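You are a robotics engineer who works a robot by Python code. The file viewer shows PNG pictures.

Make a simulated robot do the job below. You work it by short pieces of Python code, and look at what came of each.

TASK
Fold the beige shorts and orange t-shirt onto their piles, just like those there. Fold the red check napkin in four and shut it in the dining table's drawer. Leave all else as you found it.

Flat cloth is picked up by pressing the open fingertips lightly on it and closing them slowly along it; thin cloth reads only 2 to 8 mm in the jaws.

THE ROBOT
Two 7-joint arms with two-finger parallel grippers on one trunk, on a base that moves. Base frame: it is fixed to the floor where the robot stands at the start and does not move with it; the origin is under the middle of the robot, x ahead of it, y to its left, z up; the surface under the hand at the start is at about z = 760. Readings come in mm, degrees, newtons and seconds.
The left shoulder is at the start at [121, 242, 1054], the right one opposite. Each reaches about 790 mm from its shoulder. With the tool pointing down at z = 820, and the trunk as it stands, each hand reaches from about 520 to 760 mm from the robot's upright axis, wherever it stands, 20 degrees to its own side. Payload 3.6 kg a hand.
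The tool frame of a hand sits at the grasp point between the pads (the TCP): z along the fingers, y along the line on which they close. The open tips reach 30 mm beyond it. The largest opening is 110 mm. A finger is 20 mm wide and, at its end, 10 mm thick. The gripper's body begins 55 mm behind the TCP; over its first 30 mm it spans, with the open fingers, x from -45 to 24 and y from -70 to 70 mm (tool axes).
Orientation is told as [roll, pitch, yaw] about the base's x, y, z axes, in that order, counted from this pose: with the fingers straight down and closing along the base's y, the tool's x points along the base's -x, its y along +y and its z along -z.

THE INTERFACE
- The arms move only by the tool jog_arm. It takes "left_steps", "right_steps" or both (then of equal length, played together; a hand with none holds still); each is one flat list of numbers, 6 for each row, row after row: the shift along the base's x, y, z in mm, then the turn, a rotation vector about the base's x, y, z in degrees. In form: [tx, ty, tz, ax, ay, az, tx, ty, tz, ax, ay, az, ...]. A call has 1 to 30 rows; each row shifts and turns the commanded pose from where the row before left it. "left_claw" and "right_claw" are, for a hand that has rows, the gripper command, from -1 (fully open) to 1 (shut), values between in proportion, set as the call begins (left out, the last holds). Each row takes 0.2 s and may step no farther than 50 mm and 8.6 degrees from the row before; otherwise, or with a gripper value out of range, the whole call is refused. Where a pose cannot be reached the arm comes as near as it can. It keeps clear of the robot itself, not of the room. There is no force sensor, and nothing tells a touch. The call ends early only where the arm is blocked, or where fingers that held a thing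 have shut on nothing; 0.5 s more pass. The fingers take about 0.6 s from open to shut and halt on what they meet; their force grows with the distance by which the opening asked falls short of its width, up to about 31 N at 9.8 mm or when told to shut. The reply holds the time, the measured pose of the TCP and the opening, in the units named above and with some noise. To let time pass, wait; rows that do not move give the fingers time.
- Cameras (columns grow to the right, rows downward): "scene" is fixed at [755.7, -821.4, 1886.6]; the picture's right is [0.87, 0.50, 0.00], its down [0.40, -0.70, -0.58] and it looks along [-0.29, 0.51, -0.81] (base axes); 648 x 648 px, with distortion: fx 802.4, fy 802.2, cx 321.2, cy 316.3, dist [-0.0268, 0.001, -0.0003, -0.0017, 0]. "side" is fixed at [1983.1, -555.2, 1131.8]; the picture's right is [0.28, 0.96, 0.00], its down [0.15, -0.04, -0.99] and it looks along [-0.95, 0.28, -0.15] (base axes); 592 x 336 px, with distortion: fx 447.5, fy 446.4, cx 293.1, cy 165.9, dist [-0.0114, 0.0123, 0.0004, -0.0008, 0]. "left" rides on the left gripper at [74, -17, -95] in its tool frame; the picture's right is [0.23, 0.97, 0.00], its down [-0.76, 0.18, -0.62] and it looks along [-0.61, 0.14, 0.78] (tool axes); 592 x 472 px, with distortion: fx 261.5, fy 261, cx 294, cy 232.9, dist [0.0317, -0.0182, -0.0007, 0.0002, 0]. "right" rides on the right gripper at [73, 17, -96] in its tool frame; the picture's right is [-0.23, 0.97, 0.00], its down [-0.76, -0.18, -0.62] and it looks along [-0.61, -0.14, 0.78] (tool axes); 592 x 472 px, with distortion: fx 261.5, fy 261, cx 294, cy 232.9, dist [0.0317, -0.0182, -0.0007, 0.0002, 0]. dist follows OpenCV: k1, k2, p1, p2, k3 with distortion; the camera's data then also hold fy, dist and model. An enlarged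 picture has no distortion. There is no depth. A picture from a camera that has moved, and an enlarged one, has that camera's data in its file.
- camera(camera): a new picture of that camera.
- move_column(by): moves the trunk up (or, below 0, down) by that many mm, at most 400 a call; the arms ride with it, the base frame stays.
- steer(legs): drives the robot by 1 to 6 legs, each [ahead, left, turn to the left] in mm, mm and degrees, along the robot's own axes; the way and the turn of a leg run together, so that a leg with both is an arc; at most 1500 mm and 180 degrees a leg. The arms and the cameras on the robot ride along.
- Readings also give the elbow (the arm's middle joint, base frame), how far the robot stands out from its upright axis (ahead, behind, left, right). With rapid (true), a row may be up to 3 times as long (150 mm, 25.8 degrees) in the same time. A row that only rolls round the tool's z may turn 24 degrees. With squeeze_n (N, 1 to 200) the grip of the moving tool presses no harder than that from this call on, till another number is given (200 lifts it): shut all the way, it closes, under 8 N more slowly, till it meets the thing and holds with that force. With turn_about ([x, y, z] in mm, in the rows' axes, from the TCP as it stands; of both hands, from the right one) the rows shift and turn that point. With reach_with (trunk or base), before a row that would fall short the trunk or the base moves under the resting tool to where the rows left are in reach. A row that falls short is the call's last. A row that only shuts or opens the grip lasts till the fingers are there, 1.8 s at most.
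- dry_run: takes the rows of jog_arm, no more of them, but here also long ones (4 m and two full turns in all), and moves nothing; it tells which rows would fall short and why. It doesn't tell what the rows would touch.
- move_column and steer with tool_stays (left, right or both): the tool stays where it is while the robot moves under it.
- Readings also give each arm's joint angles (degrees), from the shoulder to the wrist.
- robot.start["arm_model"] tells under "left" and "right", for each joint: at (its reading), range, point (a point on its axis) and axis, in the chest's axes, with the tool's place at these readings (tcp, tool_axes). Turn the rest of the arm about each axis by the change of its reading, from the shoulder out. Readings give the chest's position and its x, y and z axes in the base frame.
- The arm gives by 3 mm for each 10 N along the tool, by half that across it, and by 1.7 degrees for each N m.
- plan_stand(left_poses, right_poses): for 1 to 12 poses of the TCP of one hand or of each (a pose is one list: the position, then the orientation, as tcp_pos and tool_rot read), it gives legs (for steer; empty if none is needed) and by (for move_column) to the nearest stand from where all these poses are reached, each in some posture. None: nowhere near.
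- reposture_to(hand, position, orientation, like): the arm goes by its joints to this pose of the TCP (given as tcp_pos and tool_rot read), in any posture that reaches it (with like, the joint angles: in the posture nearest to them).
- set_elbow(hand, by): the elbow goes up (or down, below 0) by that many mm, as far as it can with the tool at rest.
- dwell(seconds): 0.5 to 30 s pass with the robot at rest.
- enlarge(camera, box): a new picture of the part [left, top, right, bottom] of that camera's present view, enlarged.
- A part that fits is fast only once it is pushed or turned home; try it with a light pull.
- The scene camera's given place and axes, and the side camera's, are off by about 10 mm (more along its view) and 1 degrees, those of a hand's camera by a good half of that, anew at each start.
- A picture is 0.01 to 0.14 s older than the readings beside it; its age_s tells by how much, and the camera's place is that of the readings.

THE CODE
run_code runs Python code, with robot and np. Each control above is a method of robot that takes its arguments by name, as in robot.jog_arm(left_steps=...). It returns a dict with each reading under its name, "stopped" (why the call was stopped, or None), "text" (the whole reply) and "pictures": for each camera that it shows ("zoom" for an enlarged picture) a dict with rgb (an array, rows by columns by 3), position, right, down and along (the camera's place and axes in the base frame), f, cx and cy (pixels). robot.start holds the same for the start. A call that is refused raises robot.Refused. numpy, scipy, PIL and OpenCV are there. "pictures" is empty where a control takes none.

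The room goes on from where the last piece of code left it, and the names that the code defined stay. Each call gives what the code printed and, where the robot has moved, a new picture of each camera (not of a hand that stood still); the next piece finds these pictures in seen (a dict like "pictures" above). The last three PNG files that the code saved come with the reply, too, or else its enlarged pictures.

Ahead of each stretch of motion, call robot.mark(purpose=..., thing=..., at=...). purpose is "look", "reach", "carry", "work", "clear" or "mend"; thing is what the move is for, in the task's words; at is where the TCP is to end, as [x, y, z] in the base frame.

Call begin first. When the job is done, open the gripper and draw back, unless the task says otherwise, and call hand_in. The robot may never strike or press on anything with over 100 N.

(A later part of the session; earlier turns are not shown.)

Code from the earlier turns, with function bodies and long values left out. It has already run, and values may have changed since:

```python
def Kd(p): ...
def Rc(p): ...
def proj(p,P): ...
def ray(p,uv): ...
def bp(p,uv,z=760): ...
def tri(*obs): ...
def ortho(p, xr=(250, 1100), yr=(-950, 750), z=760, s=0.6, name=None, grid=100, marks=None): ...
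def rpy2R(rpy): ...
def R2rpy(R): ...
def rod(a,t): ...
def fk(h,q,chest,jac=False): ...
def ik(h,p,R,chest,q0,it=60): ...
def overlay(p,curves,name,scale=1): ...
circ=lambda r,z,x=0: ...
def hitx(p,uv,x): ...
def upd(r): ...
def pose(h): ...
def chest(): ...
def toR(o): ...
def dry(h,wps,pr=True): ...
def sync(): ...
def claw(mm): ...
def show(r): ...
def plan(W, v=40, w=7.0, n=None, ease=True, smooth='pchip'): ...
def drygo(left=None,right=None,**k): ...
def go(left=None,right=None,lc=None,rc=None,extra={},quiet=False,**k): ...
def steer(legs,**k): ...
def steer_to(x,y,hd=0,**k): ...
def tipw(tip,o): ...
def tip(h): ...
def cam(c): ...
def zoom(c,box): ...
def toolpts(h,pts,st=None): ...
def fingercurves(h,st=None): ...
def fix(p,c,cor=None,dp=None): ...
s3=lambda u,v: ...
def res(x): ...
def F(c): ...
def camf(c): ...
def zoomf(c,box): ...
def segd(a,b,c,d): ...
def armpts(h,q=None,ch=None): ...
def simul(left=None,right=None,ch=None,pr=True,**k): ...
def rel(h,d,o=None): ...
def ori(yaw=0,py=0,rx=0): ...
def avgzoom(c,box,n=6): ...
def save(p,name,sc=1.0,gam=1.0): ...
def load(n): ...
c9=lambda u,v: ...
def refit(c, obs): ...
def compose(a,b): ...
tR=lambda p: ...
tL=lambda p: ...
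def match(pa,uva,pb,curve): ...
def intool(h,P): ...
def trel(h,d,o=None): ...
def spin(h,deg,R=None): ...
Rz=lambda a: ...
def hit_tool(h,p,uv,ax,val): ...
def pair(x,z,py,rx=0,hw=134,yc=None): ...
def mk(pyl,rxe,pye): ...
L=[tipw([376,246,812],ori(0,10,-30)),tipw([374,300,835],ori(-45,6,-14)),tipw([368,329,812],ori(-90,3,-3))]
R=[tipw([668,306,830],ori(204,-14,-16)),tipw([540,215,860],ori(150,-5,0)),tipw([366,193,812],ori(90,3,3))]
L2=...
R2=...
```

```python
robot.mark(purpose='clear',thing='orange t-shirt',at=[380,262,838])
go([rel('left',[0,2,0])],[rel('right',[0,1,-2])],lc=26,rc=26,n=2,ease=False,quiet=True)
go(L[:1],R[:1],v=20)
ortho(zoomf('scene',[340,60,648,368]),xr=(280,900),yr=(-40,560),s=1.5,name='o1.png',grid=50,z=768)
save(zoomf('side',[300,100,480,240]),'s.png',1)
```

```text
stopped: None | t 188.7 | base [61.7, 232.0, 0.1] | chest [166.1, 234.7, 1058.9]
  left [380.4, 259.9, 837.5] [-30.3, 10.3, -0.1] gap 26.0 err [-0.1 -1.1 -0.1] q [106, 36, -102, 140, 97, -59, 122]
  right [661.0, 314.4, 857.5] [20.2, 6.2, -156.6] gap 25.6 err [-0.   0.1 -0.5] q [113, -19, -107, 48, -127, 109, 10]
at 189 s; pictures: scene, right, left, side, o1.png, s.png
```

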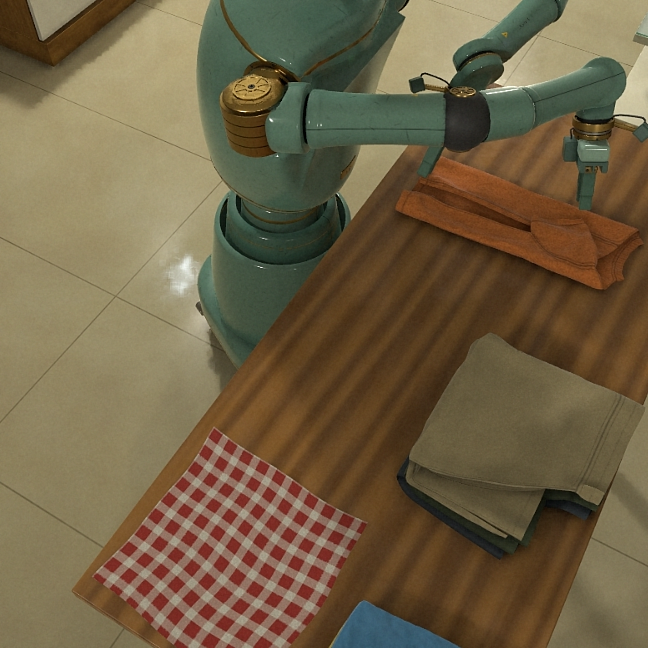

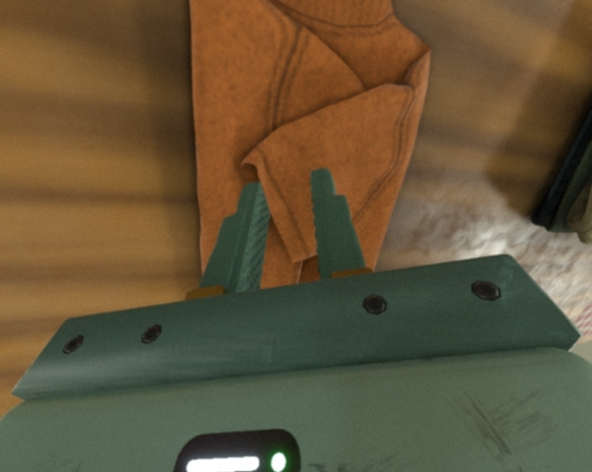

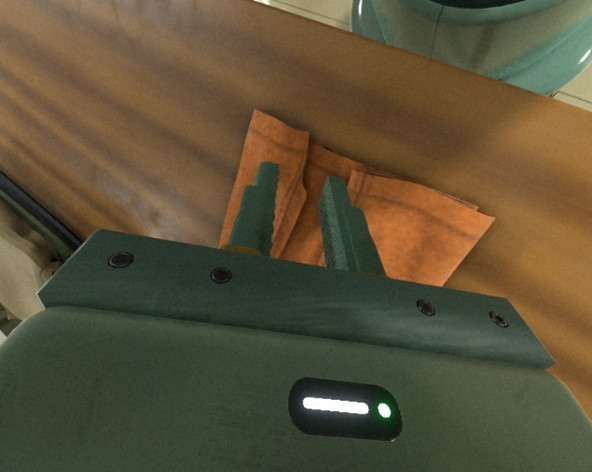

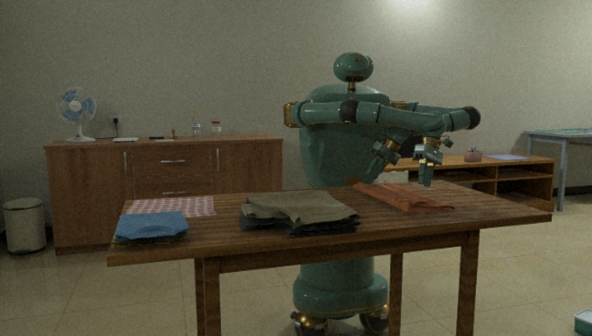

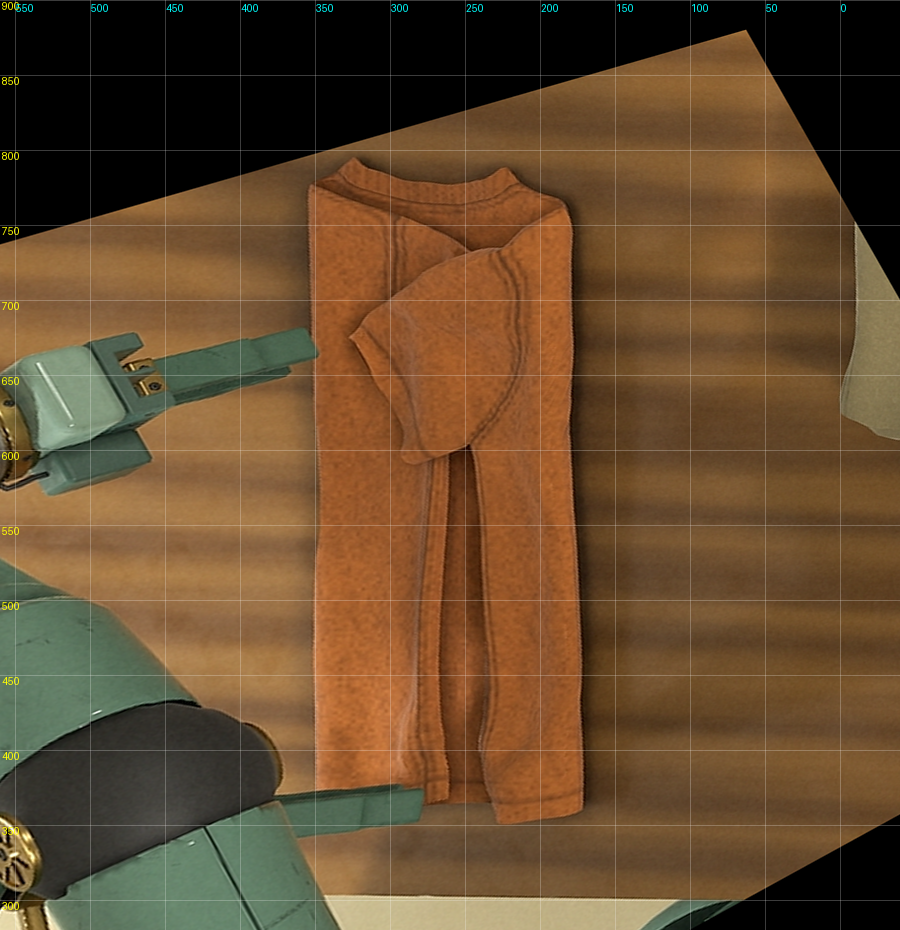

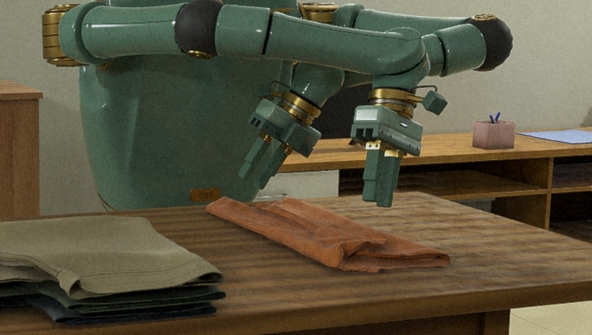

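```python
L=[tipw([380,300,832],ori(-45,6,-14)),tipw([385,328,806],ori(-90,1,-2))]
R=[tipw([540,215,850],ori(150,-5,0)),tipw([385,194,806],ori(90,1,2))]
simul(L,R); 
if drygo(L,R):
    robot.mark(purpose='reach',thing='orange t-shirt hem',at=[385,328,836])
    go(L,R,lc=40,rc=40)
pl=camf('left'); pr=camf('right')
ortho(pl,xr=(310,480),yr=(150,380),s=3.5,name='l.png',grid=10,z=768)
ortho(pr,xr=(310,480),yr=(150,380),s=3.5,name='r.png',grid=10,z=768)
```

```text
[(185, [0, 0]), (190, [0, 0]), (190, [0, 0]), (186, [0, 0]), (184, [0, 0]), (183, [0, 0]), (183, [0, 0]), (183, [0, 0]), (176, [1, 0]), (168, [0, 0]), (159, [0, 0]), (152, [0, 0]), (146, [0, 0]), (142, [0, 0]), (138, [0, 0]), (136, [1, 0]), (135, [1, 0]), (136, [1, 0])] [ 114.   30. -104.  142.  114.  -91.   49.] [  86.   19.  -80.  135. -149.  131.  156.] elbows [ 467.  608. 1084.] [472. -81. 952.]
dry 18 rows: every row is in reach
stopped: None | t 192.8 | base [61.7, 232.1, 0.1] | chest [165.8, 234.7, 1059.1]
  left [385.5, 327.4, 835.6] [-1.1, -2.0, -90.1] gap 40.0 err [-0.  -1.6 -0.4] q [113, 30, -103, 142, 114, -93, 49]
  right [385.4, 192.3, 836.7] [1.0, -1.8, 90.0] gap 39.6 err [-0.1 -0.7  0.7] q [85, 19, -79, 136, -150, 133, 154]
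at 193 s; pictures: scene, right, left, side, l.png, r.png
```

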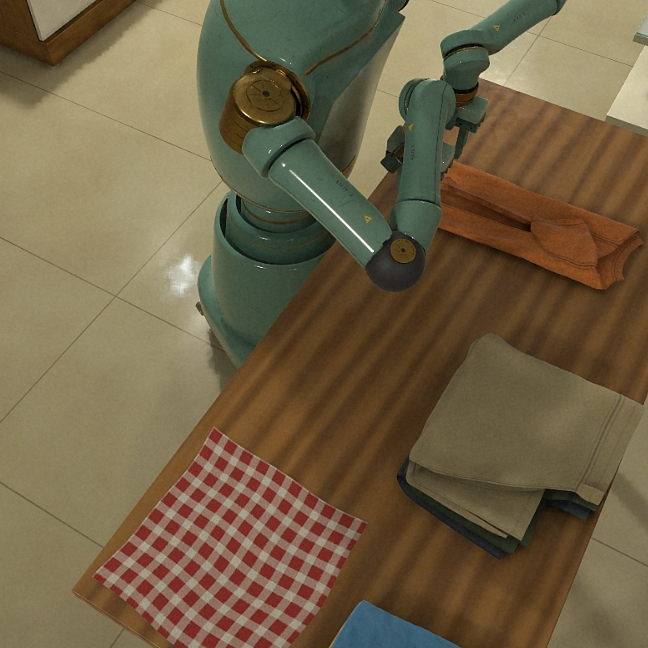

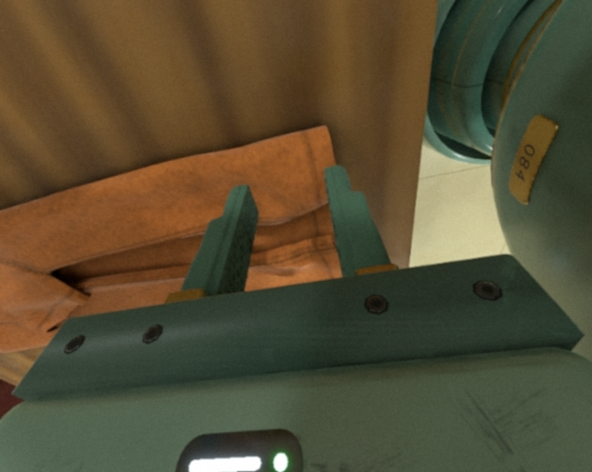

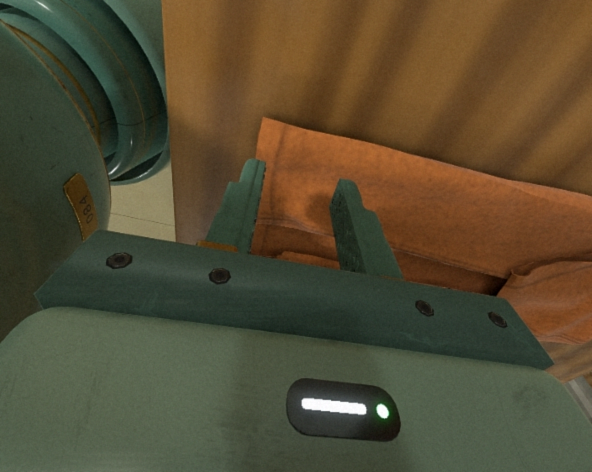

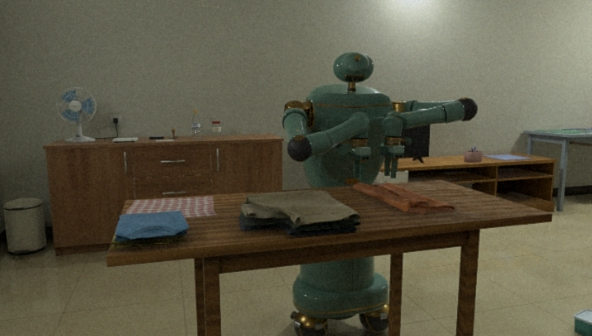

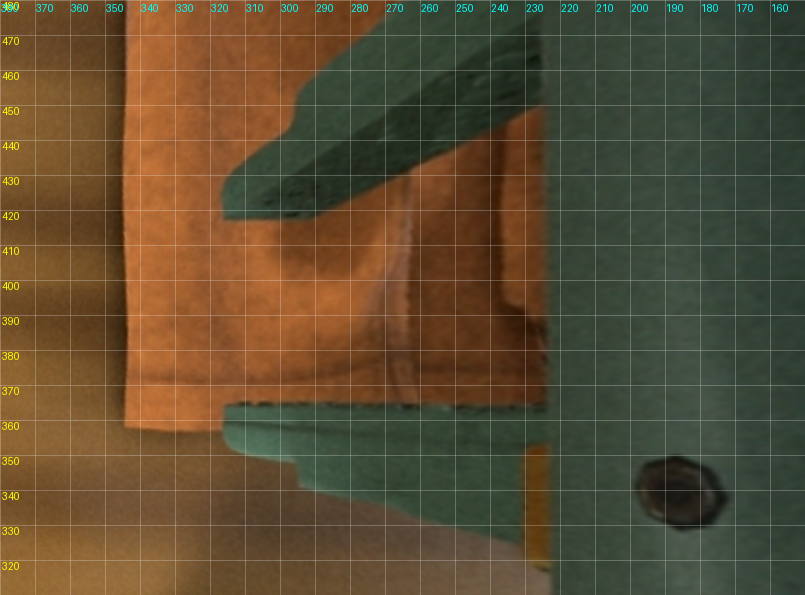

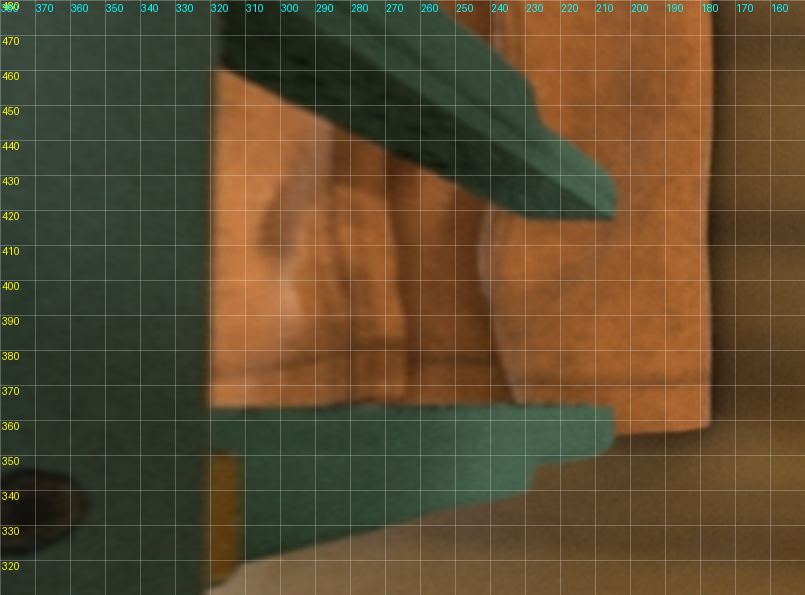

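```python
robot.mark(purpose='reach',thing='orange t-shirt hem',at=[387,328,792])
L=[tipw([387,329,776],ori(-90,0,-1)),tipw([387,329,762],ori(-90,0,-1))]
R=[tipw([387,194,776],ori(90,0,1)),tipw([387,194,762],ori(90,0,1))]
if drygo(L,R,v=22): go(L,R,v=22)
print(tip('left'),tip('right'))
```

```text
dry 4 rows: every row is in reach
stopped: None | t 194.0 | base [61.7, 232.1, 0.1] | chest [164.8, 234.8, 1059.6]
  left [386.4, 328.1, 795.0] [0.0, -0.9, -90.1] gap 40.0 err [-0.6 -1.4  3. ] q [107, 28, -108, 140, 104, -93, 51]
  right [386.3, 193.3, 796.9] [-0.3, -0.9, 90.0] gap 39.5 err [-0.7 -0.2  4.9] q [82, 20, -85, 134, -156, 129, 155]
[386.39917757 327.6287812  765.00370103] [386.45707891 193.77121306 766.90411221]
at 194 s; pictures: scene, right, left, side
```

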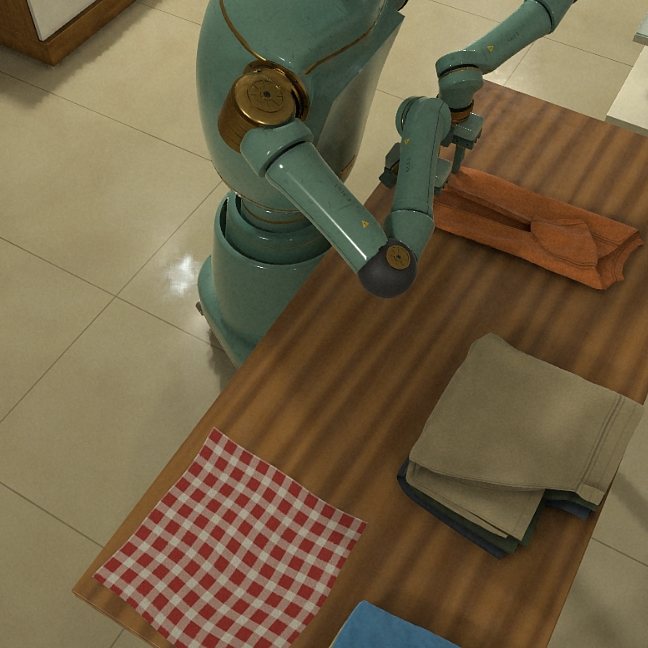

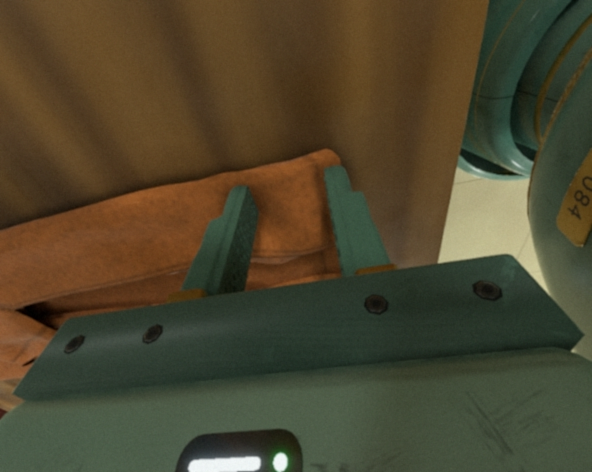

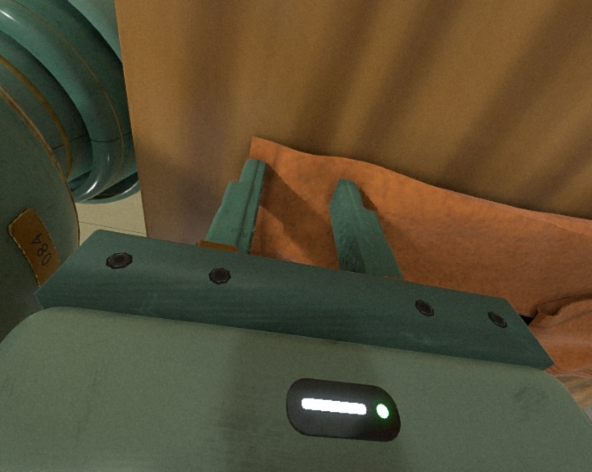

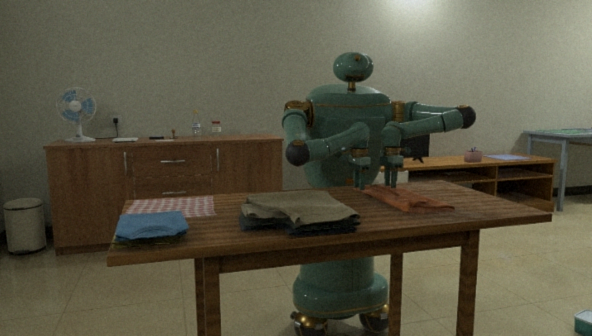

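```python
robot.mark(purpose='reach',thing='orange t-shirt hem',at=[390,328,793])
go([rel('left',[3,0,0])],[rel('right',[3,0,1.5])],lc=0,rc=0,n=5,ease=False,extra=dict(squeeze_n=14))
pl=camf('left'); pr=camf('right')
save(zoomf('left',[180,90,420,280]),'l.png',1); save(zoomf('right',[170,90,410,280]),'r.png',1)
```

```text
stopped: None | t 197.9 | base [61.7, 232.1, 0.1] | chest [164.5, 234.6, 1059.3]
  left [388.1, 328.0, 795.3] [0.0, -1.0, -90.2] gap 7.0 err [-1.9 -1.5  3.3] q [107, 28, -108, 140, 104, -93, 50]
  right [388.1, 193.0, 797.4] [0.1, -1.2, 90.2] gap 4.1 err [-1.9 -0.5  3.9] q [82, 20, -84, 134, -156, 128, 154]
at 198 s; pictures: scene, right, left, side, l.png, r.png
```

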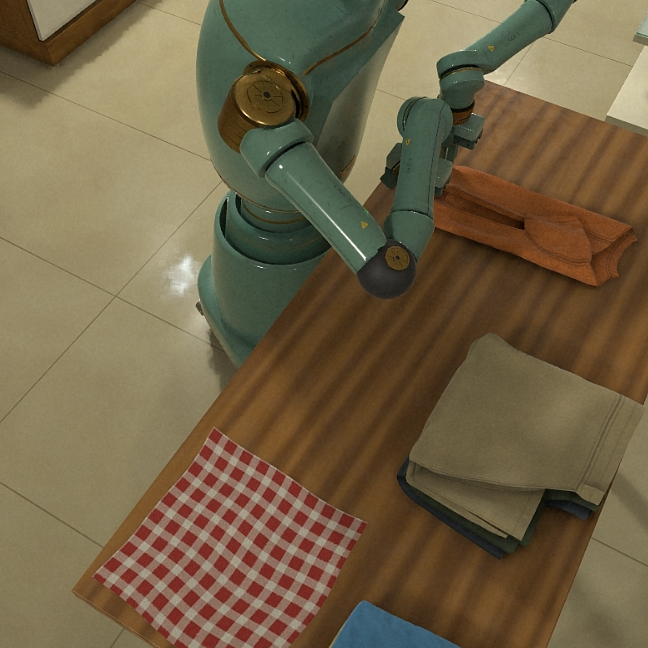

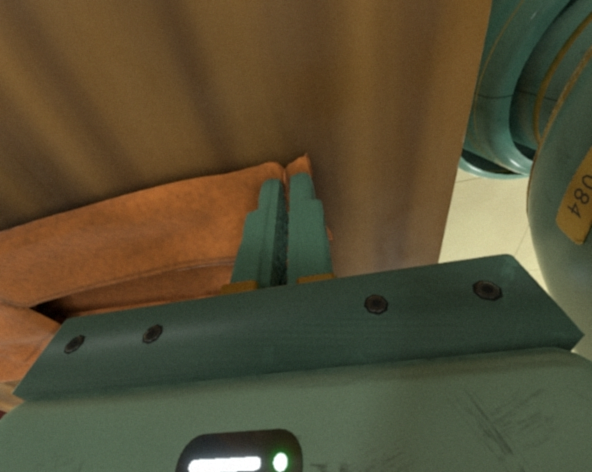

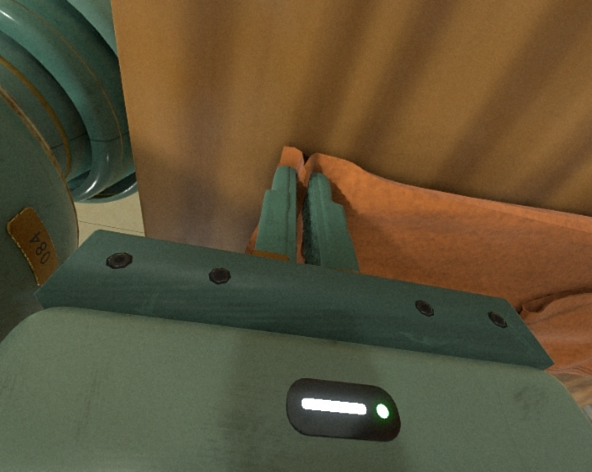

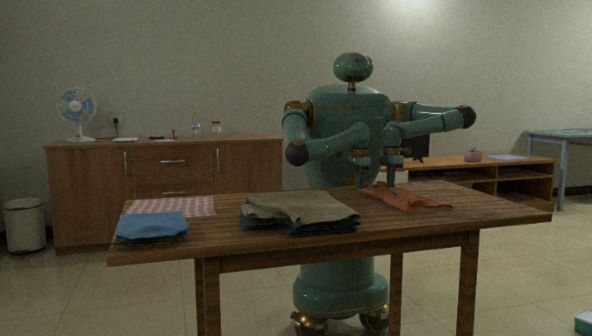

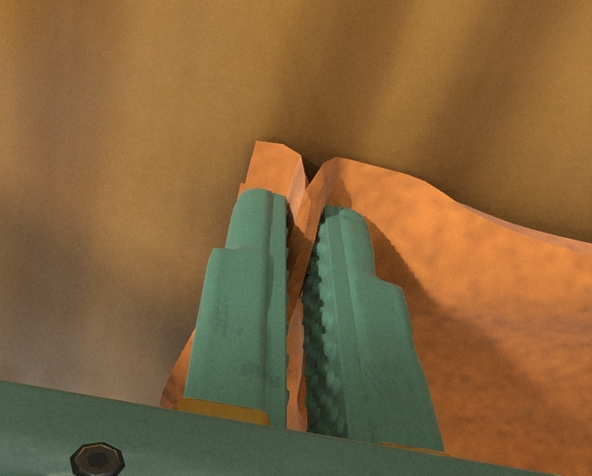

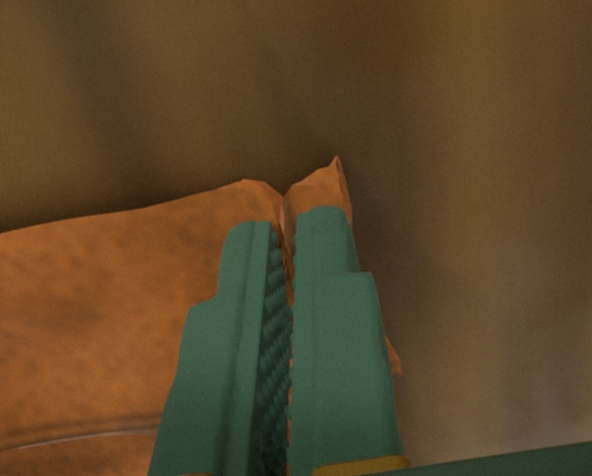

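```python
def pr2(x,z,py,yl=329,yr=194,rx=2): return tipw([x,yl,z],ori(-90,py,-rx)),tipw([x,yr,z],ori(90,py,rx))
pts=[(398,815,0),(440,878,0),(500,914,0),(556,920,2),(640,862,5),(716,797,7)]
L=[pr2(*p)[0] for p in pts]; R=[pr2(*p)[1] for p in pts]
simul(L,R,v=30); ok=drygo(L,R,v=30)
if ok:
    robot.mark(purpose='work',thing='orange t-shirt: fold hem onto collar',at=[556,329,950])
    go(L[:4],R[:4],lc=0,rc=0,v=28,extra=dict(squeeze_n=200))
ortho(zoomf('scene',[340,60,648,368]),xr=(280,900),yr=(-40,560),s=1.5,name='o1.png',grid=50,z=768)
save(zoomf('side',[300,100,480,240]),'s.png',1)
```

```text
[(136, [0, 0]), (137, [0, 0]), (137, [0, 0]), (137, [0, 0]), (137, [0, 0]), (137, [0, 0]), (137, [0, 0]), (137, [0, 0]), (137, [0, 0]), (137, [0, 0]), (137, [0, 0]), (137, [0, 0]), (137, [0, 0]), (137, [0, 0]), (137, [0, 0]), (137, [0, 0]), (137, [0, 0])] [ 103.    7.  -93.   44.  131. -110.  -18.] [ 100.   -4.  -81.   32. -134.  115.   88.] elbows [ 495.  485. 1036.] [ 492.   42. 1024.]
dry 17 rows: every row is in reach
stopped: None | t 200.6 | base [61.7, 232.1, 0.1] | chest [165.9, 234.6, 1059.4]
  left [556.9, 328.3, 950.4] [-1.9, -1.8, -90.3] gap 6.4 err [-0.1 -1.7  0.4] q [124, 29, -96, 104, 142, -107, 18]
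  right [556.9, 192.3, 950.4] [1.7, -2.0, 90.1] gap 3.5 err [-0.1 -0.7  0.4] q [105, 19, -72, 100, -136, 133, 122]
at 201 s; pictures: scene, right, left, side, o1.png, s.png
```

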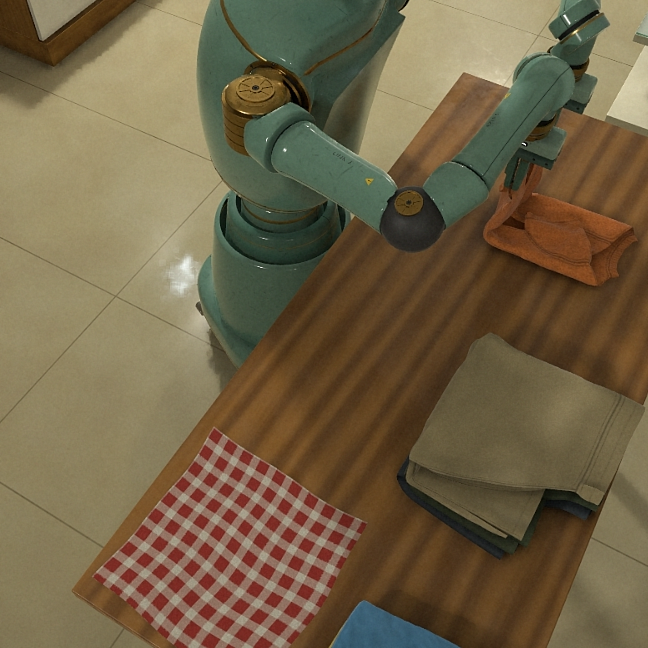

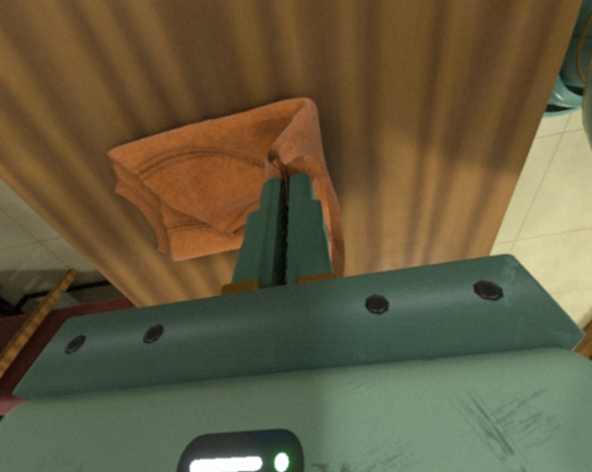

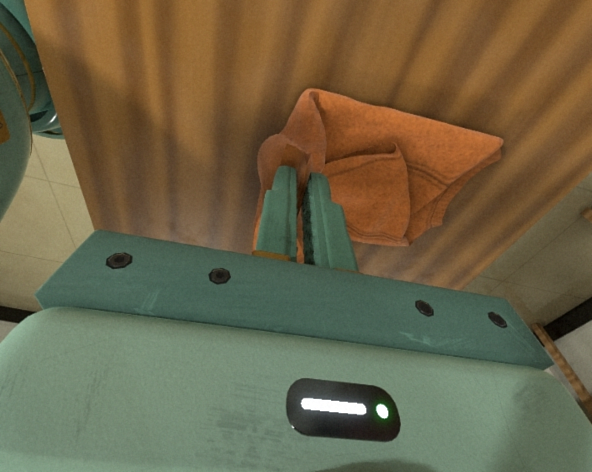

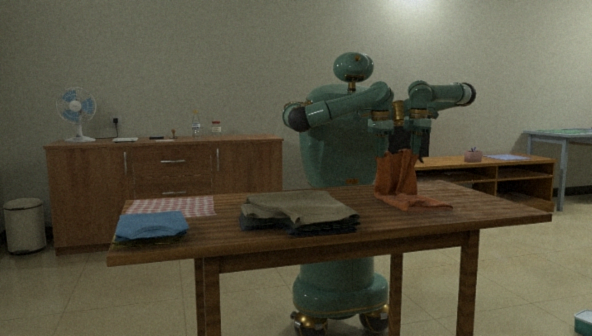

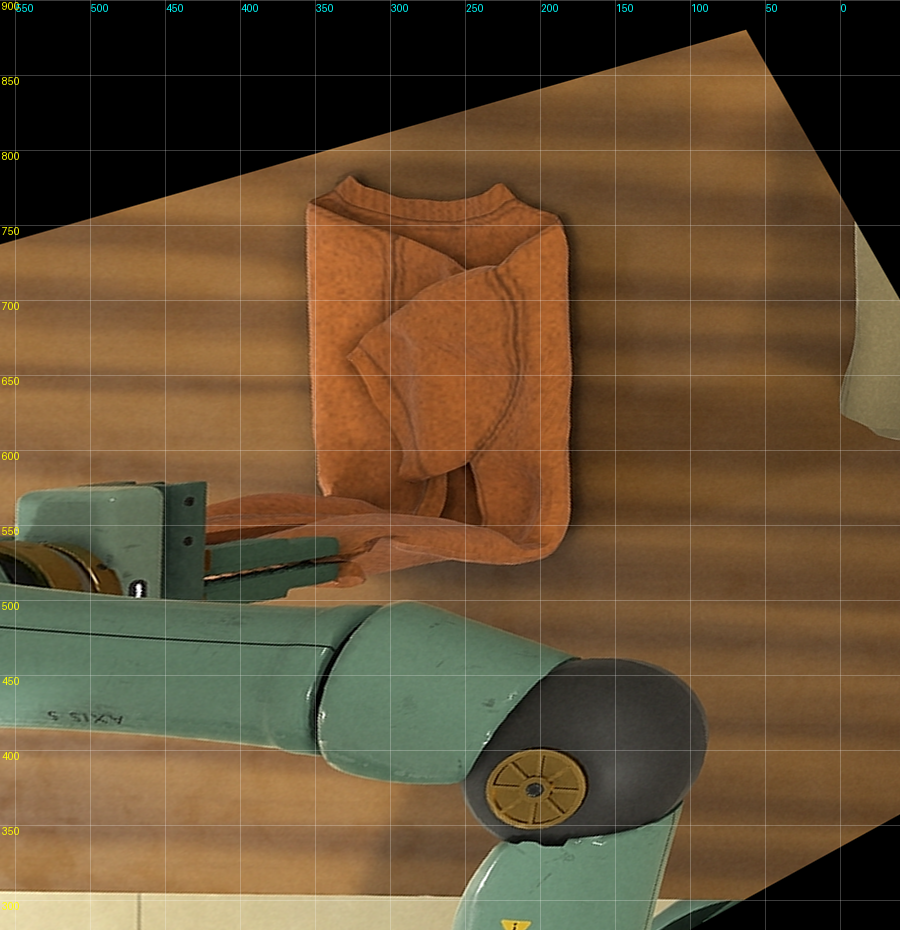

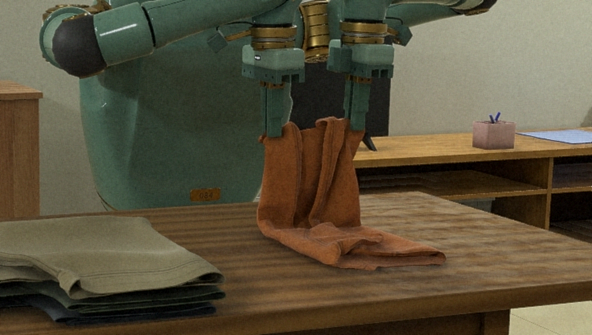

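```python
pts=[(640,866,5,333,196),(716,803,7,335,198)]
L=[pr2(*p)[0] for p in pts]; R=[pr2(*p)[1] for p in pts]
if drygo(L,R,v=28):
    robot.mark(purpose='work',thing='orange t-shirt: fold hem onto collar',at=[720,335,833])
    go(L,R,v=28)
ortho(zoomf('scene',[340,60,648,368]),xr=(280,900),yr=(-40,560),s=1.5,name='o1.png',grid=50,z=775)
save(zoomf('side',[340,140,480,230]),'s.png',1.5)
```

```text
dry 9 rows: every row is in reach
stopped: None | t 203.6 | base [61.7, 232.1, 0.1] | chest [166.0, 234.6, 1059.4]
  left [719.1, 334.7, 832.1] [-7.1, -1.9, -90.0] gap 6.4 err [-0.6 -1.3 -0.7] q [104, 8, -93, 46, 132, -110, -17]
  right [719.5, 195.9, 832.5] [7.1, -1.9, 89.8] gap 3.4 err [-0.2 -1.1 -0.3] q [101, -4, -82, 33, -133, 116, 88]
at 204 s; pictures: scene, right, left, side, o1.png, s.png
```

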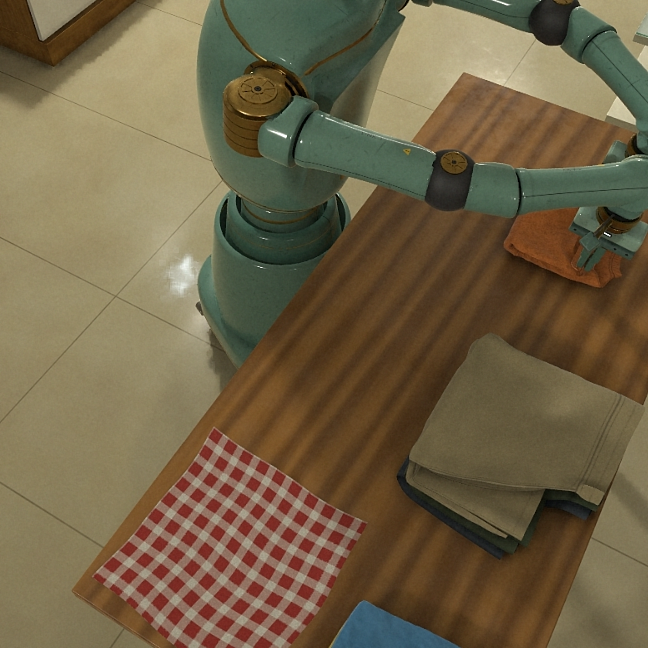

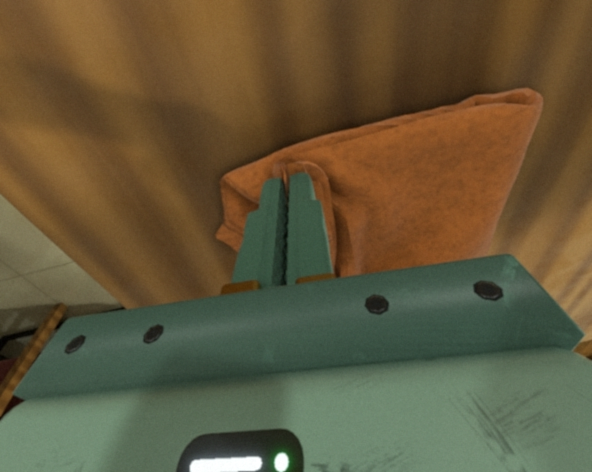

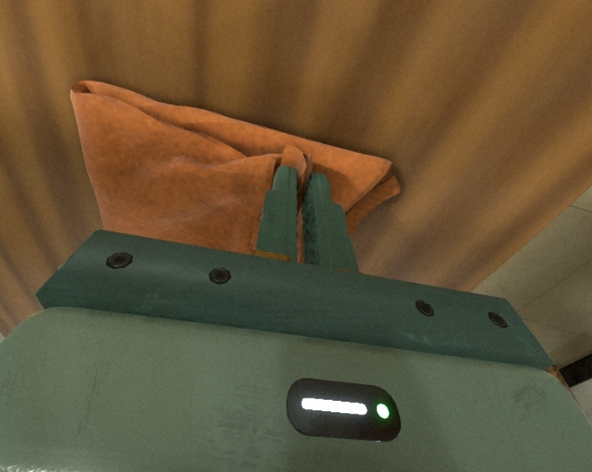

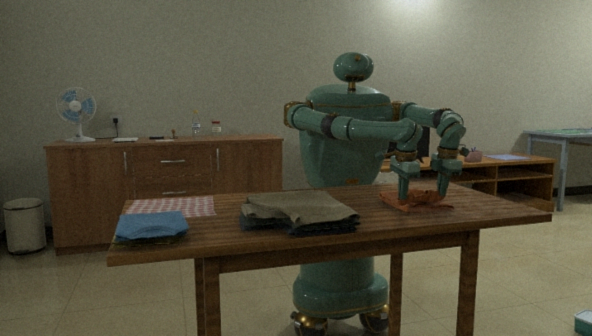

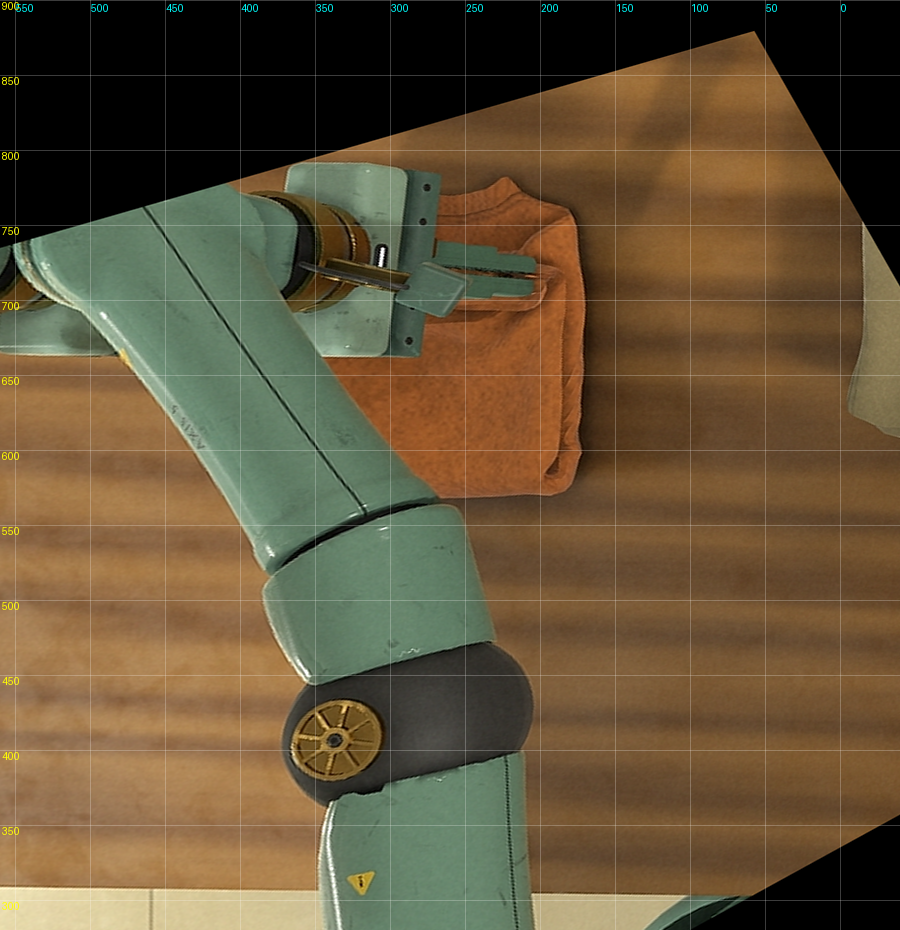

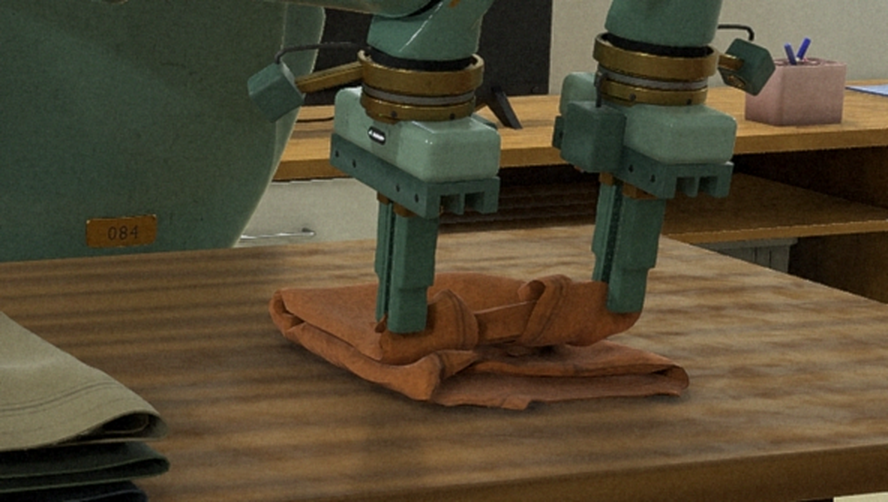

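```python
pts=[(738,804,-1,335,198)]
L=[pr2(*p)[0] for p in pts]; R=[pr2(*p)[1] for p in pts]
if drygo(L,R,n=3):
    robot.mark(purpose='clear',thing='orange t-shirt hem',at=[738,335,834])
    go(L,R,lc=48,rc=48,n=3,ease=False)
save(zoomf('side',[340,140,480,230]),'s.png',1.5)
save(zoomf('left',[150,60,450,300]),'l.png',1); save(zoomf('right',[150,60,450,300]),'r.png',1)
```

```text
dry 3 rows: every row is in reach
stopped: None | t 205.5 | base [61.7, 232.1, 0.1] | chest [166.2, 234.6, 1059.3]
  left [738.2, 334.3, 833.9] [0.8, -1.8, -90.3] gap 47.6 err [ 0.7 -1.7 -0.1] q [104, 10, -92, 50, 123, -102, -18]
  right [737.8, 195.9, 834.3] [-1.2, -2.0, 89.9] gap 47.7 err [ 0.3 -1.1  0.3] q [100, 0, -80, 41, -136, 109, 96]
at 205 s; pictures: scene, right, left, side, s.png, l.png, r.png
```

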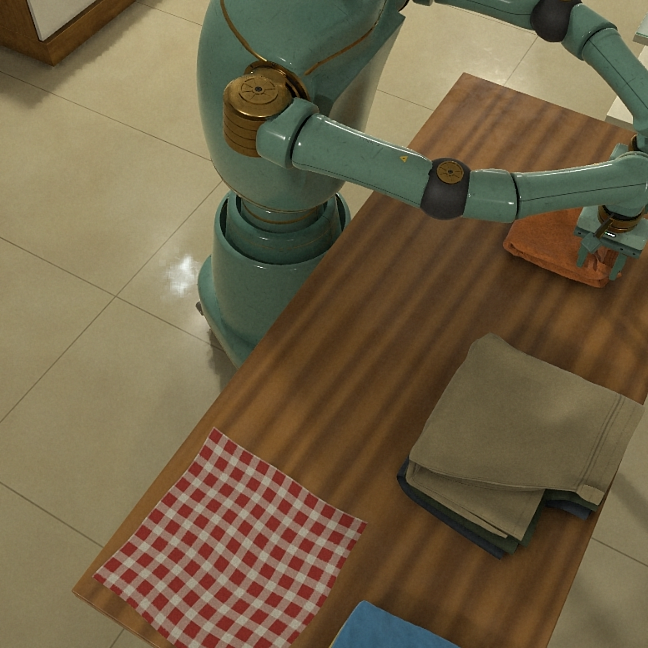

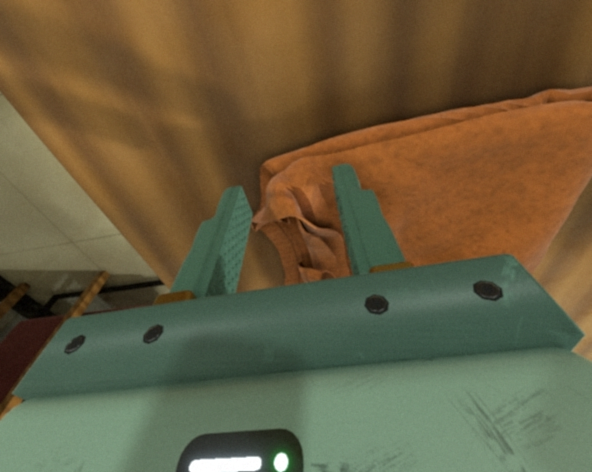

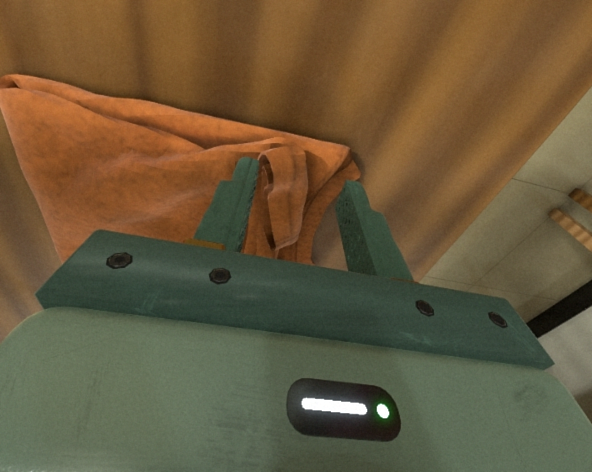

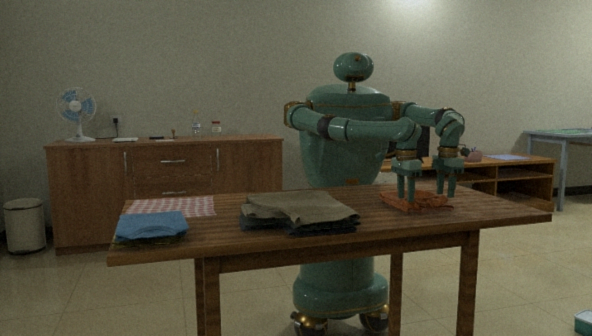

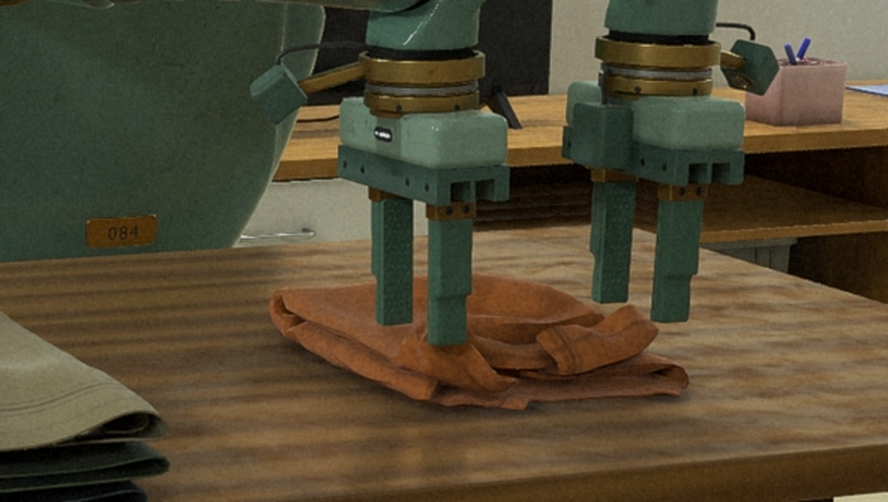

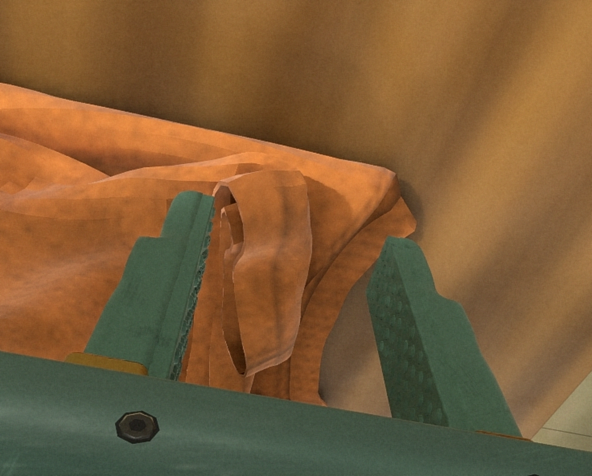

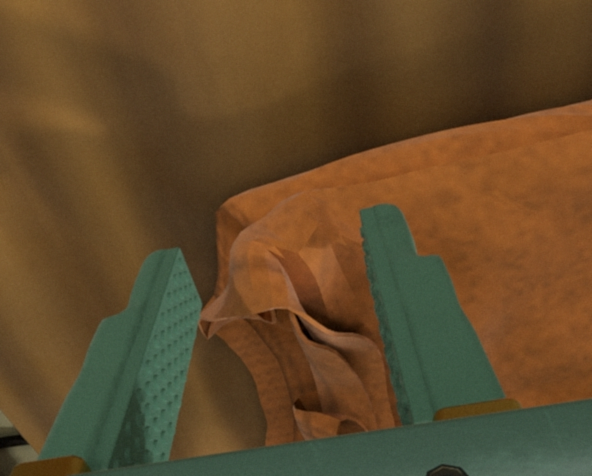

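```python
def nearf(x,z,py,y,yaw,g=29):
    a=np.radians(-py); return tipw([x+g*np.cos(a),y,z+g*np.sin(a)],ori(yaw,py,0))
L=[nearf(710,792,-5,330,-90),nearf(742,789,-14,330,-90),nearf(772,790,-22,330,-90)]
R=[nearf(710,793,-5,200,90),nearf(742,790,-14,200,90),nearf(772,790,-22,200,90)]
simul(L,R,v=15)
if drygo(L,R,v=15):
    robot.mark(purpose='work',thing='orange t-shirt: stroke the hem flat',at=[788,330,829])
    go(L,R,v=15)
save(zoomf('side',[340,140,480,230]),'s.png',1.5)
save(camf('left'),'l.png',1.5); save(camf('right'),'r.png',1.5)
```

```text
[(133, [0, 0]), (130, [0, 0]), (130, [0, 0]), (130, [0, 0]), (130, [0, 0]), (130, [0, 0])] [104.  12. -95.  57.  97. -81. -17.] [  97.    1.  -79.   48. -147.   91.  110.] elbows [ 495.  513. 1036.] [ 494.   15. 1006.]
dry 6 rows: every row is in reach
stopped: None | t 207.3 | base [61.7, 232.1, 0.1] | chest [166.3, 234.5, 1059.0]
  left [788.0, 328.7, 828.7] [21.8, 0.2, -90.2] gap 47.6 err [ 0.3 -1.3  0. ] q [103, 12, -94, 57, 97, -82, -18]
  right [787.4, 199.4, 827.9] [-21.9, 0.1, 89.9] gap 47.7 err [-0.3 -0.6 -0.8] q [99, 2, -84, 48, -142, 88, 113]
at 207 s; pictures: scene, right, left, side, s.png, l.png, r.png
```

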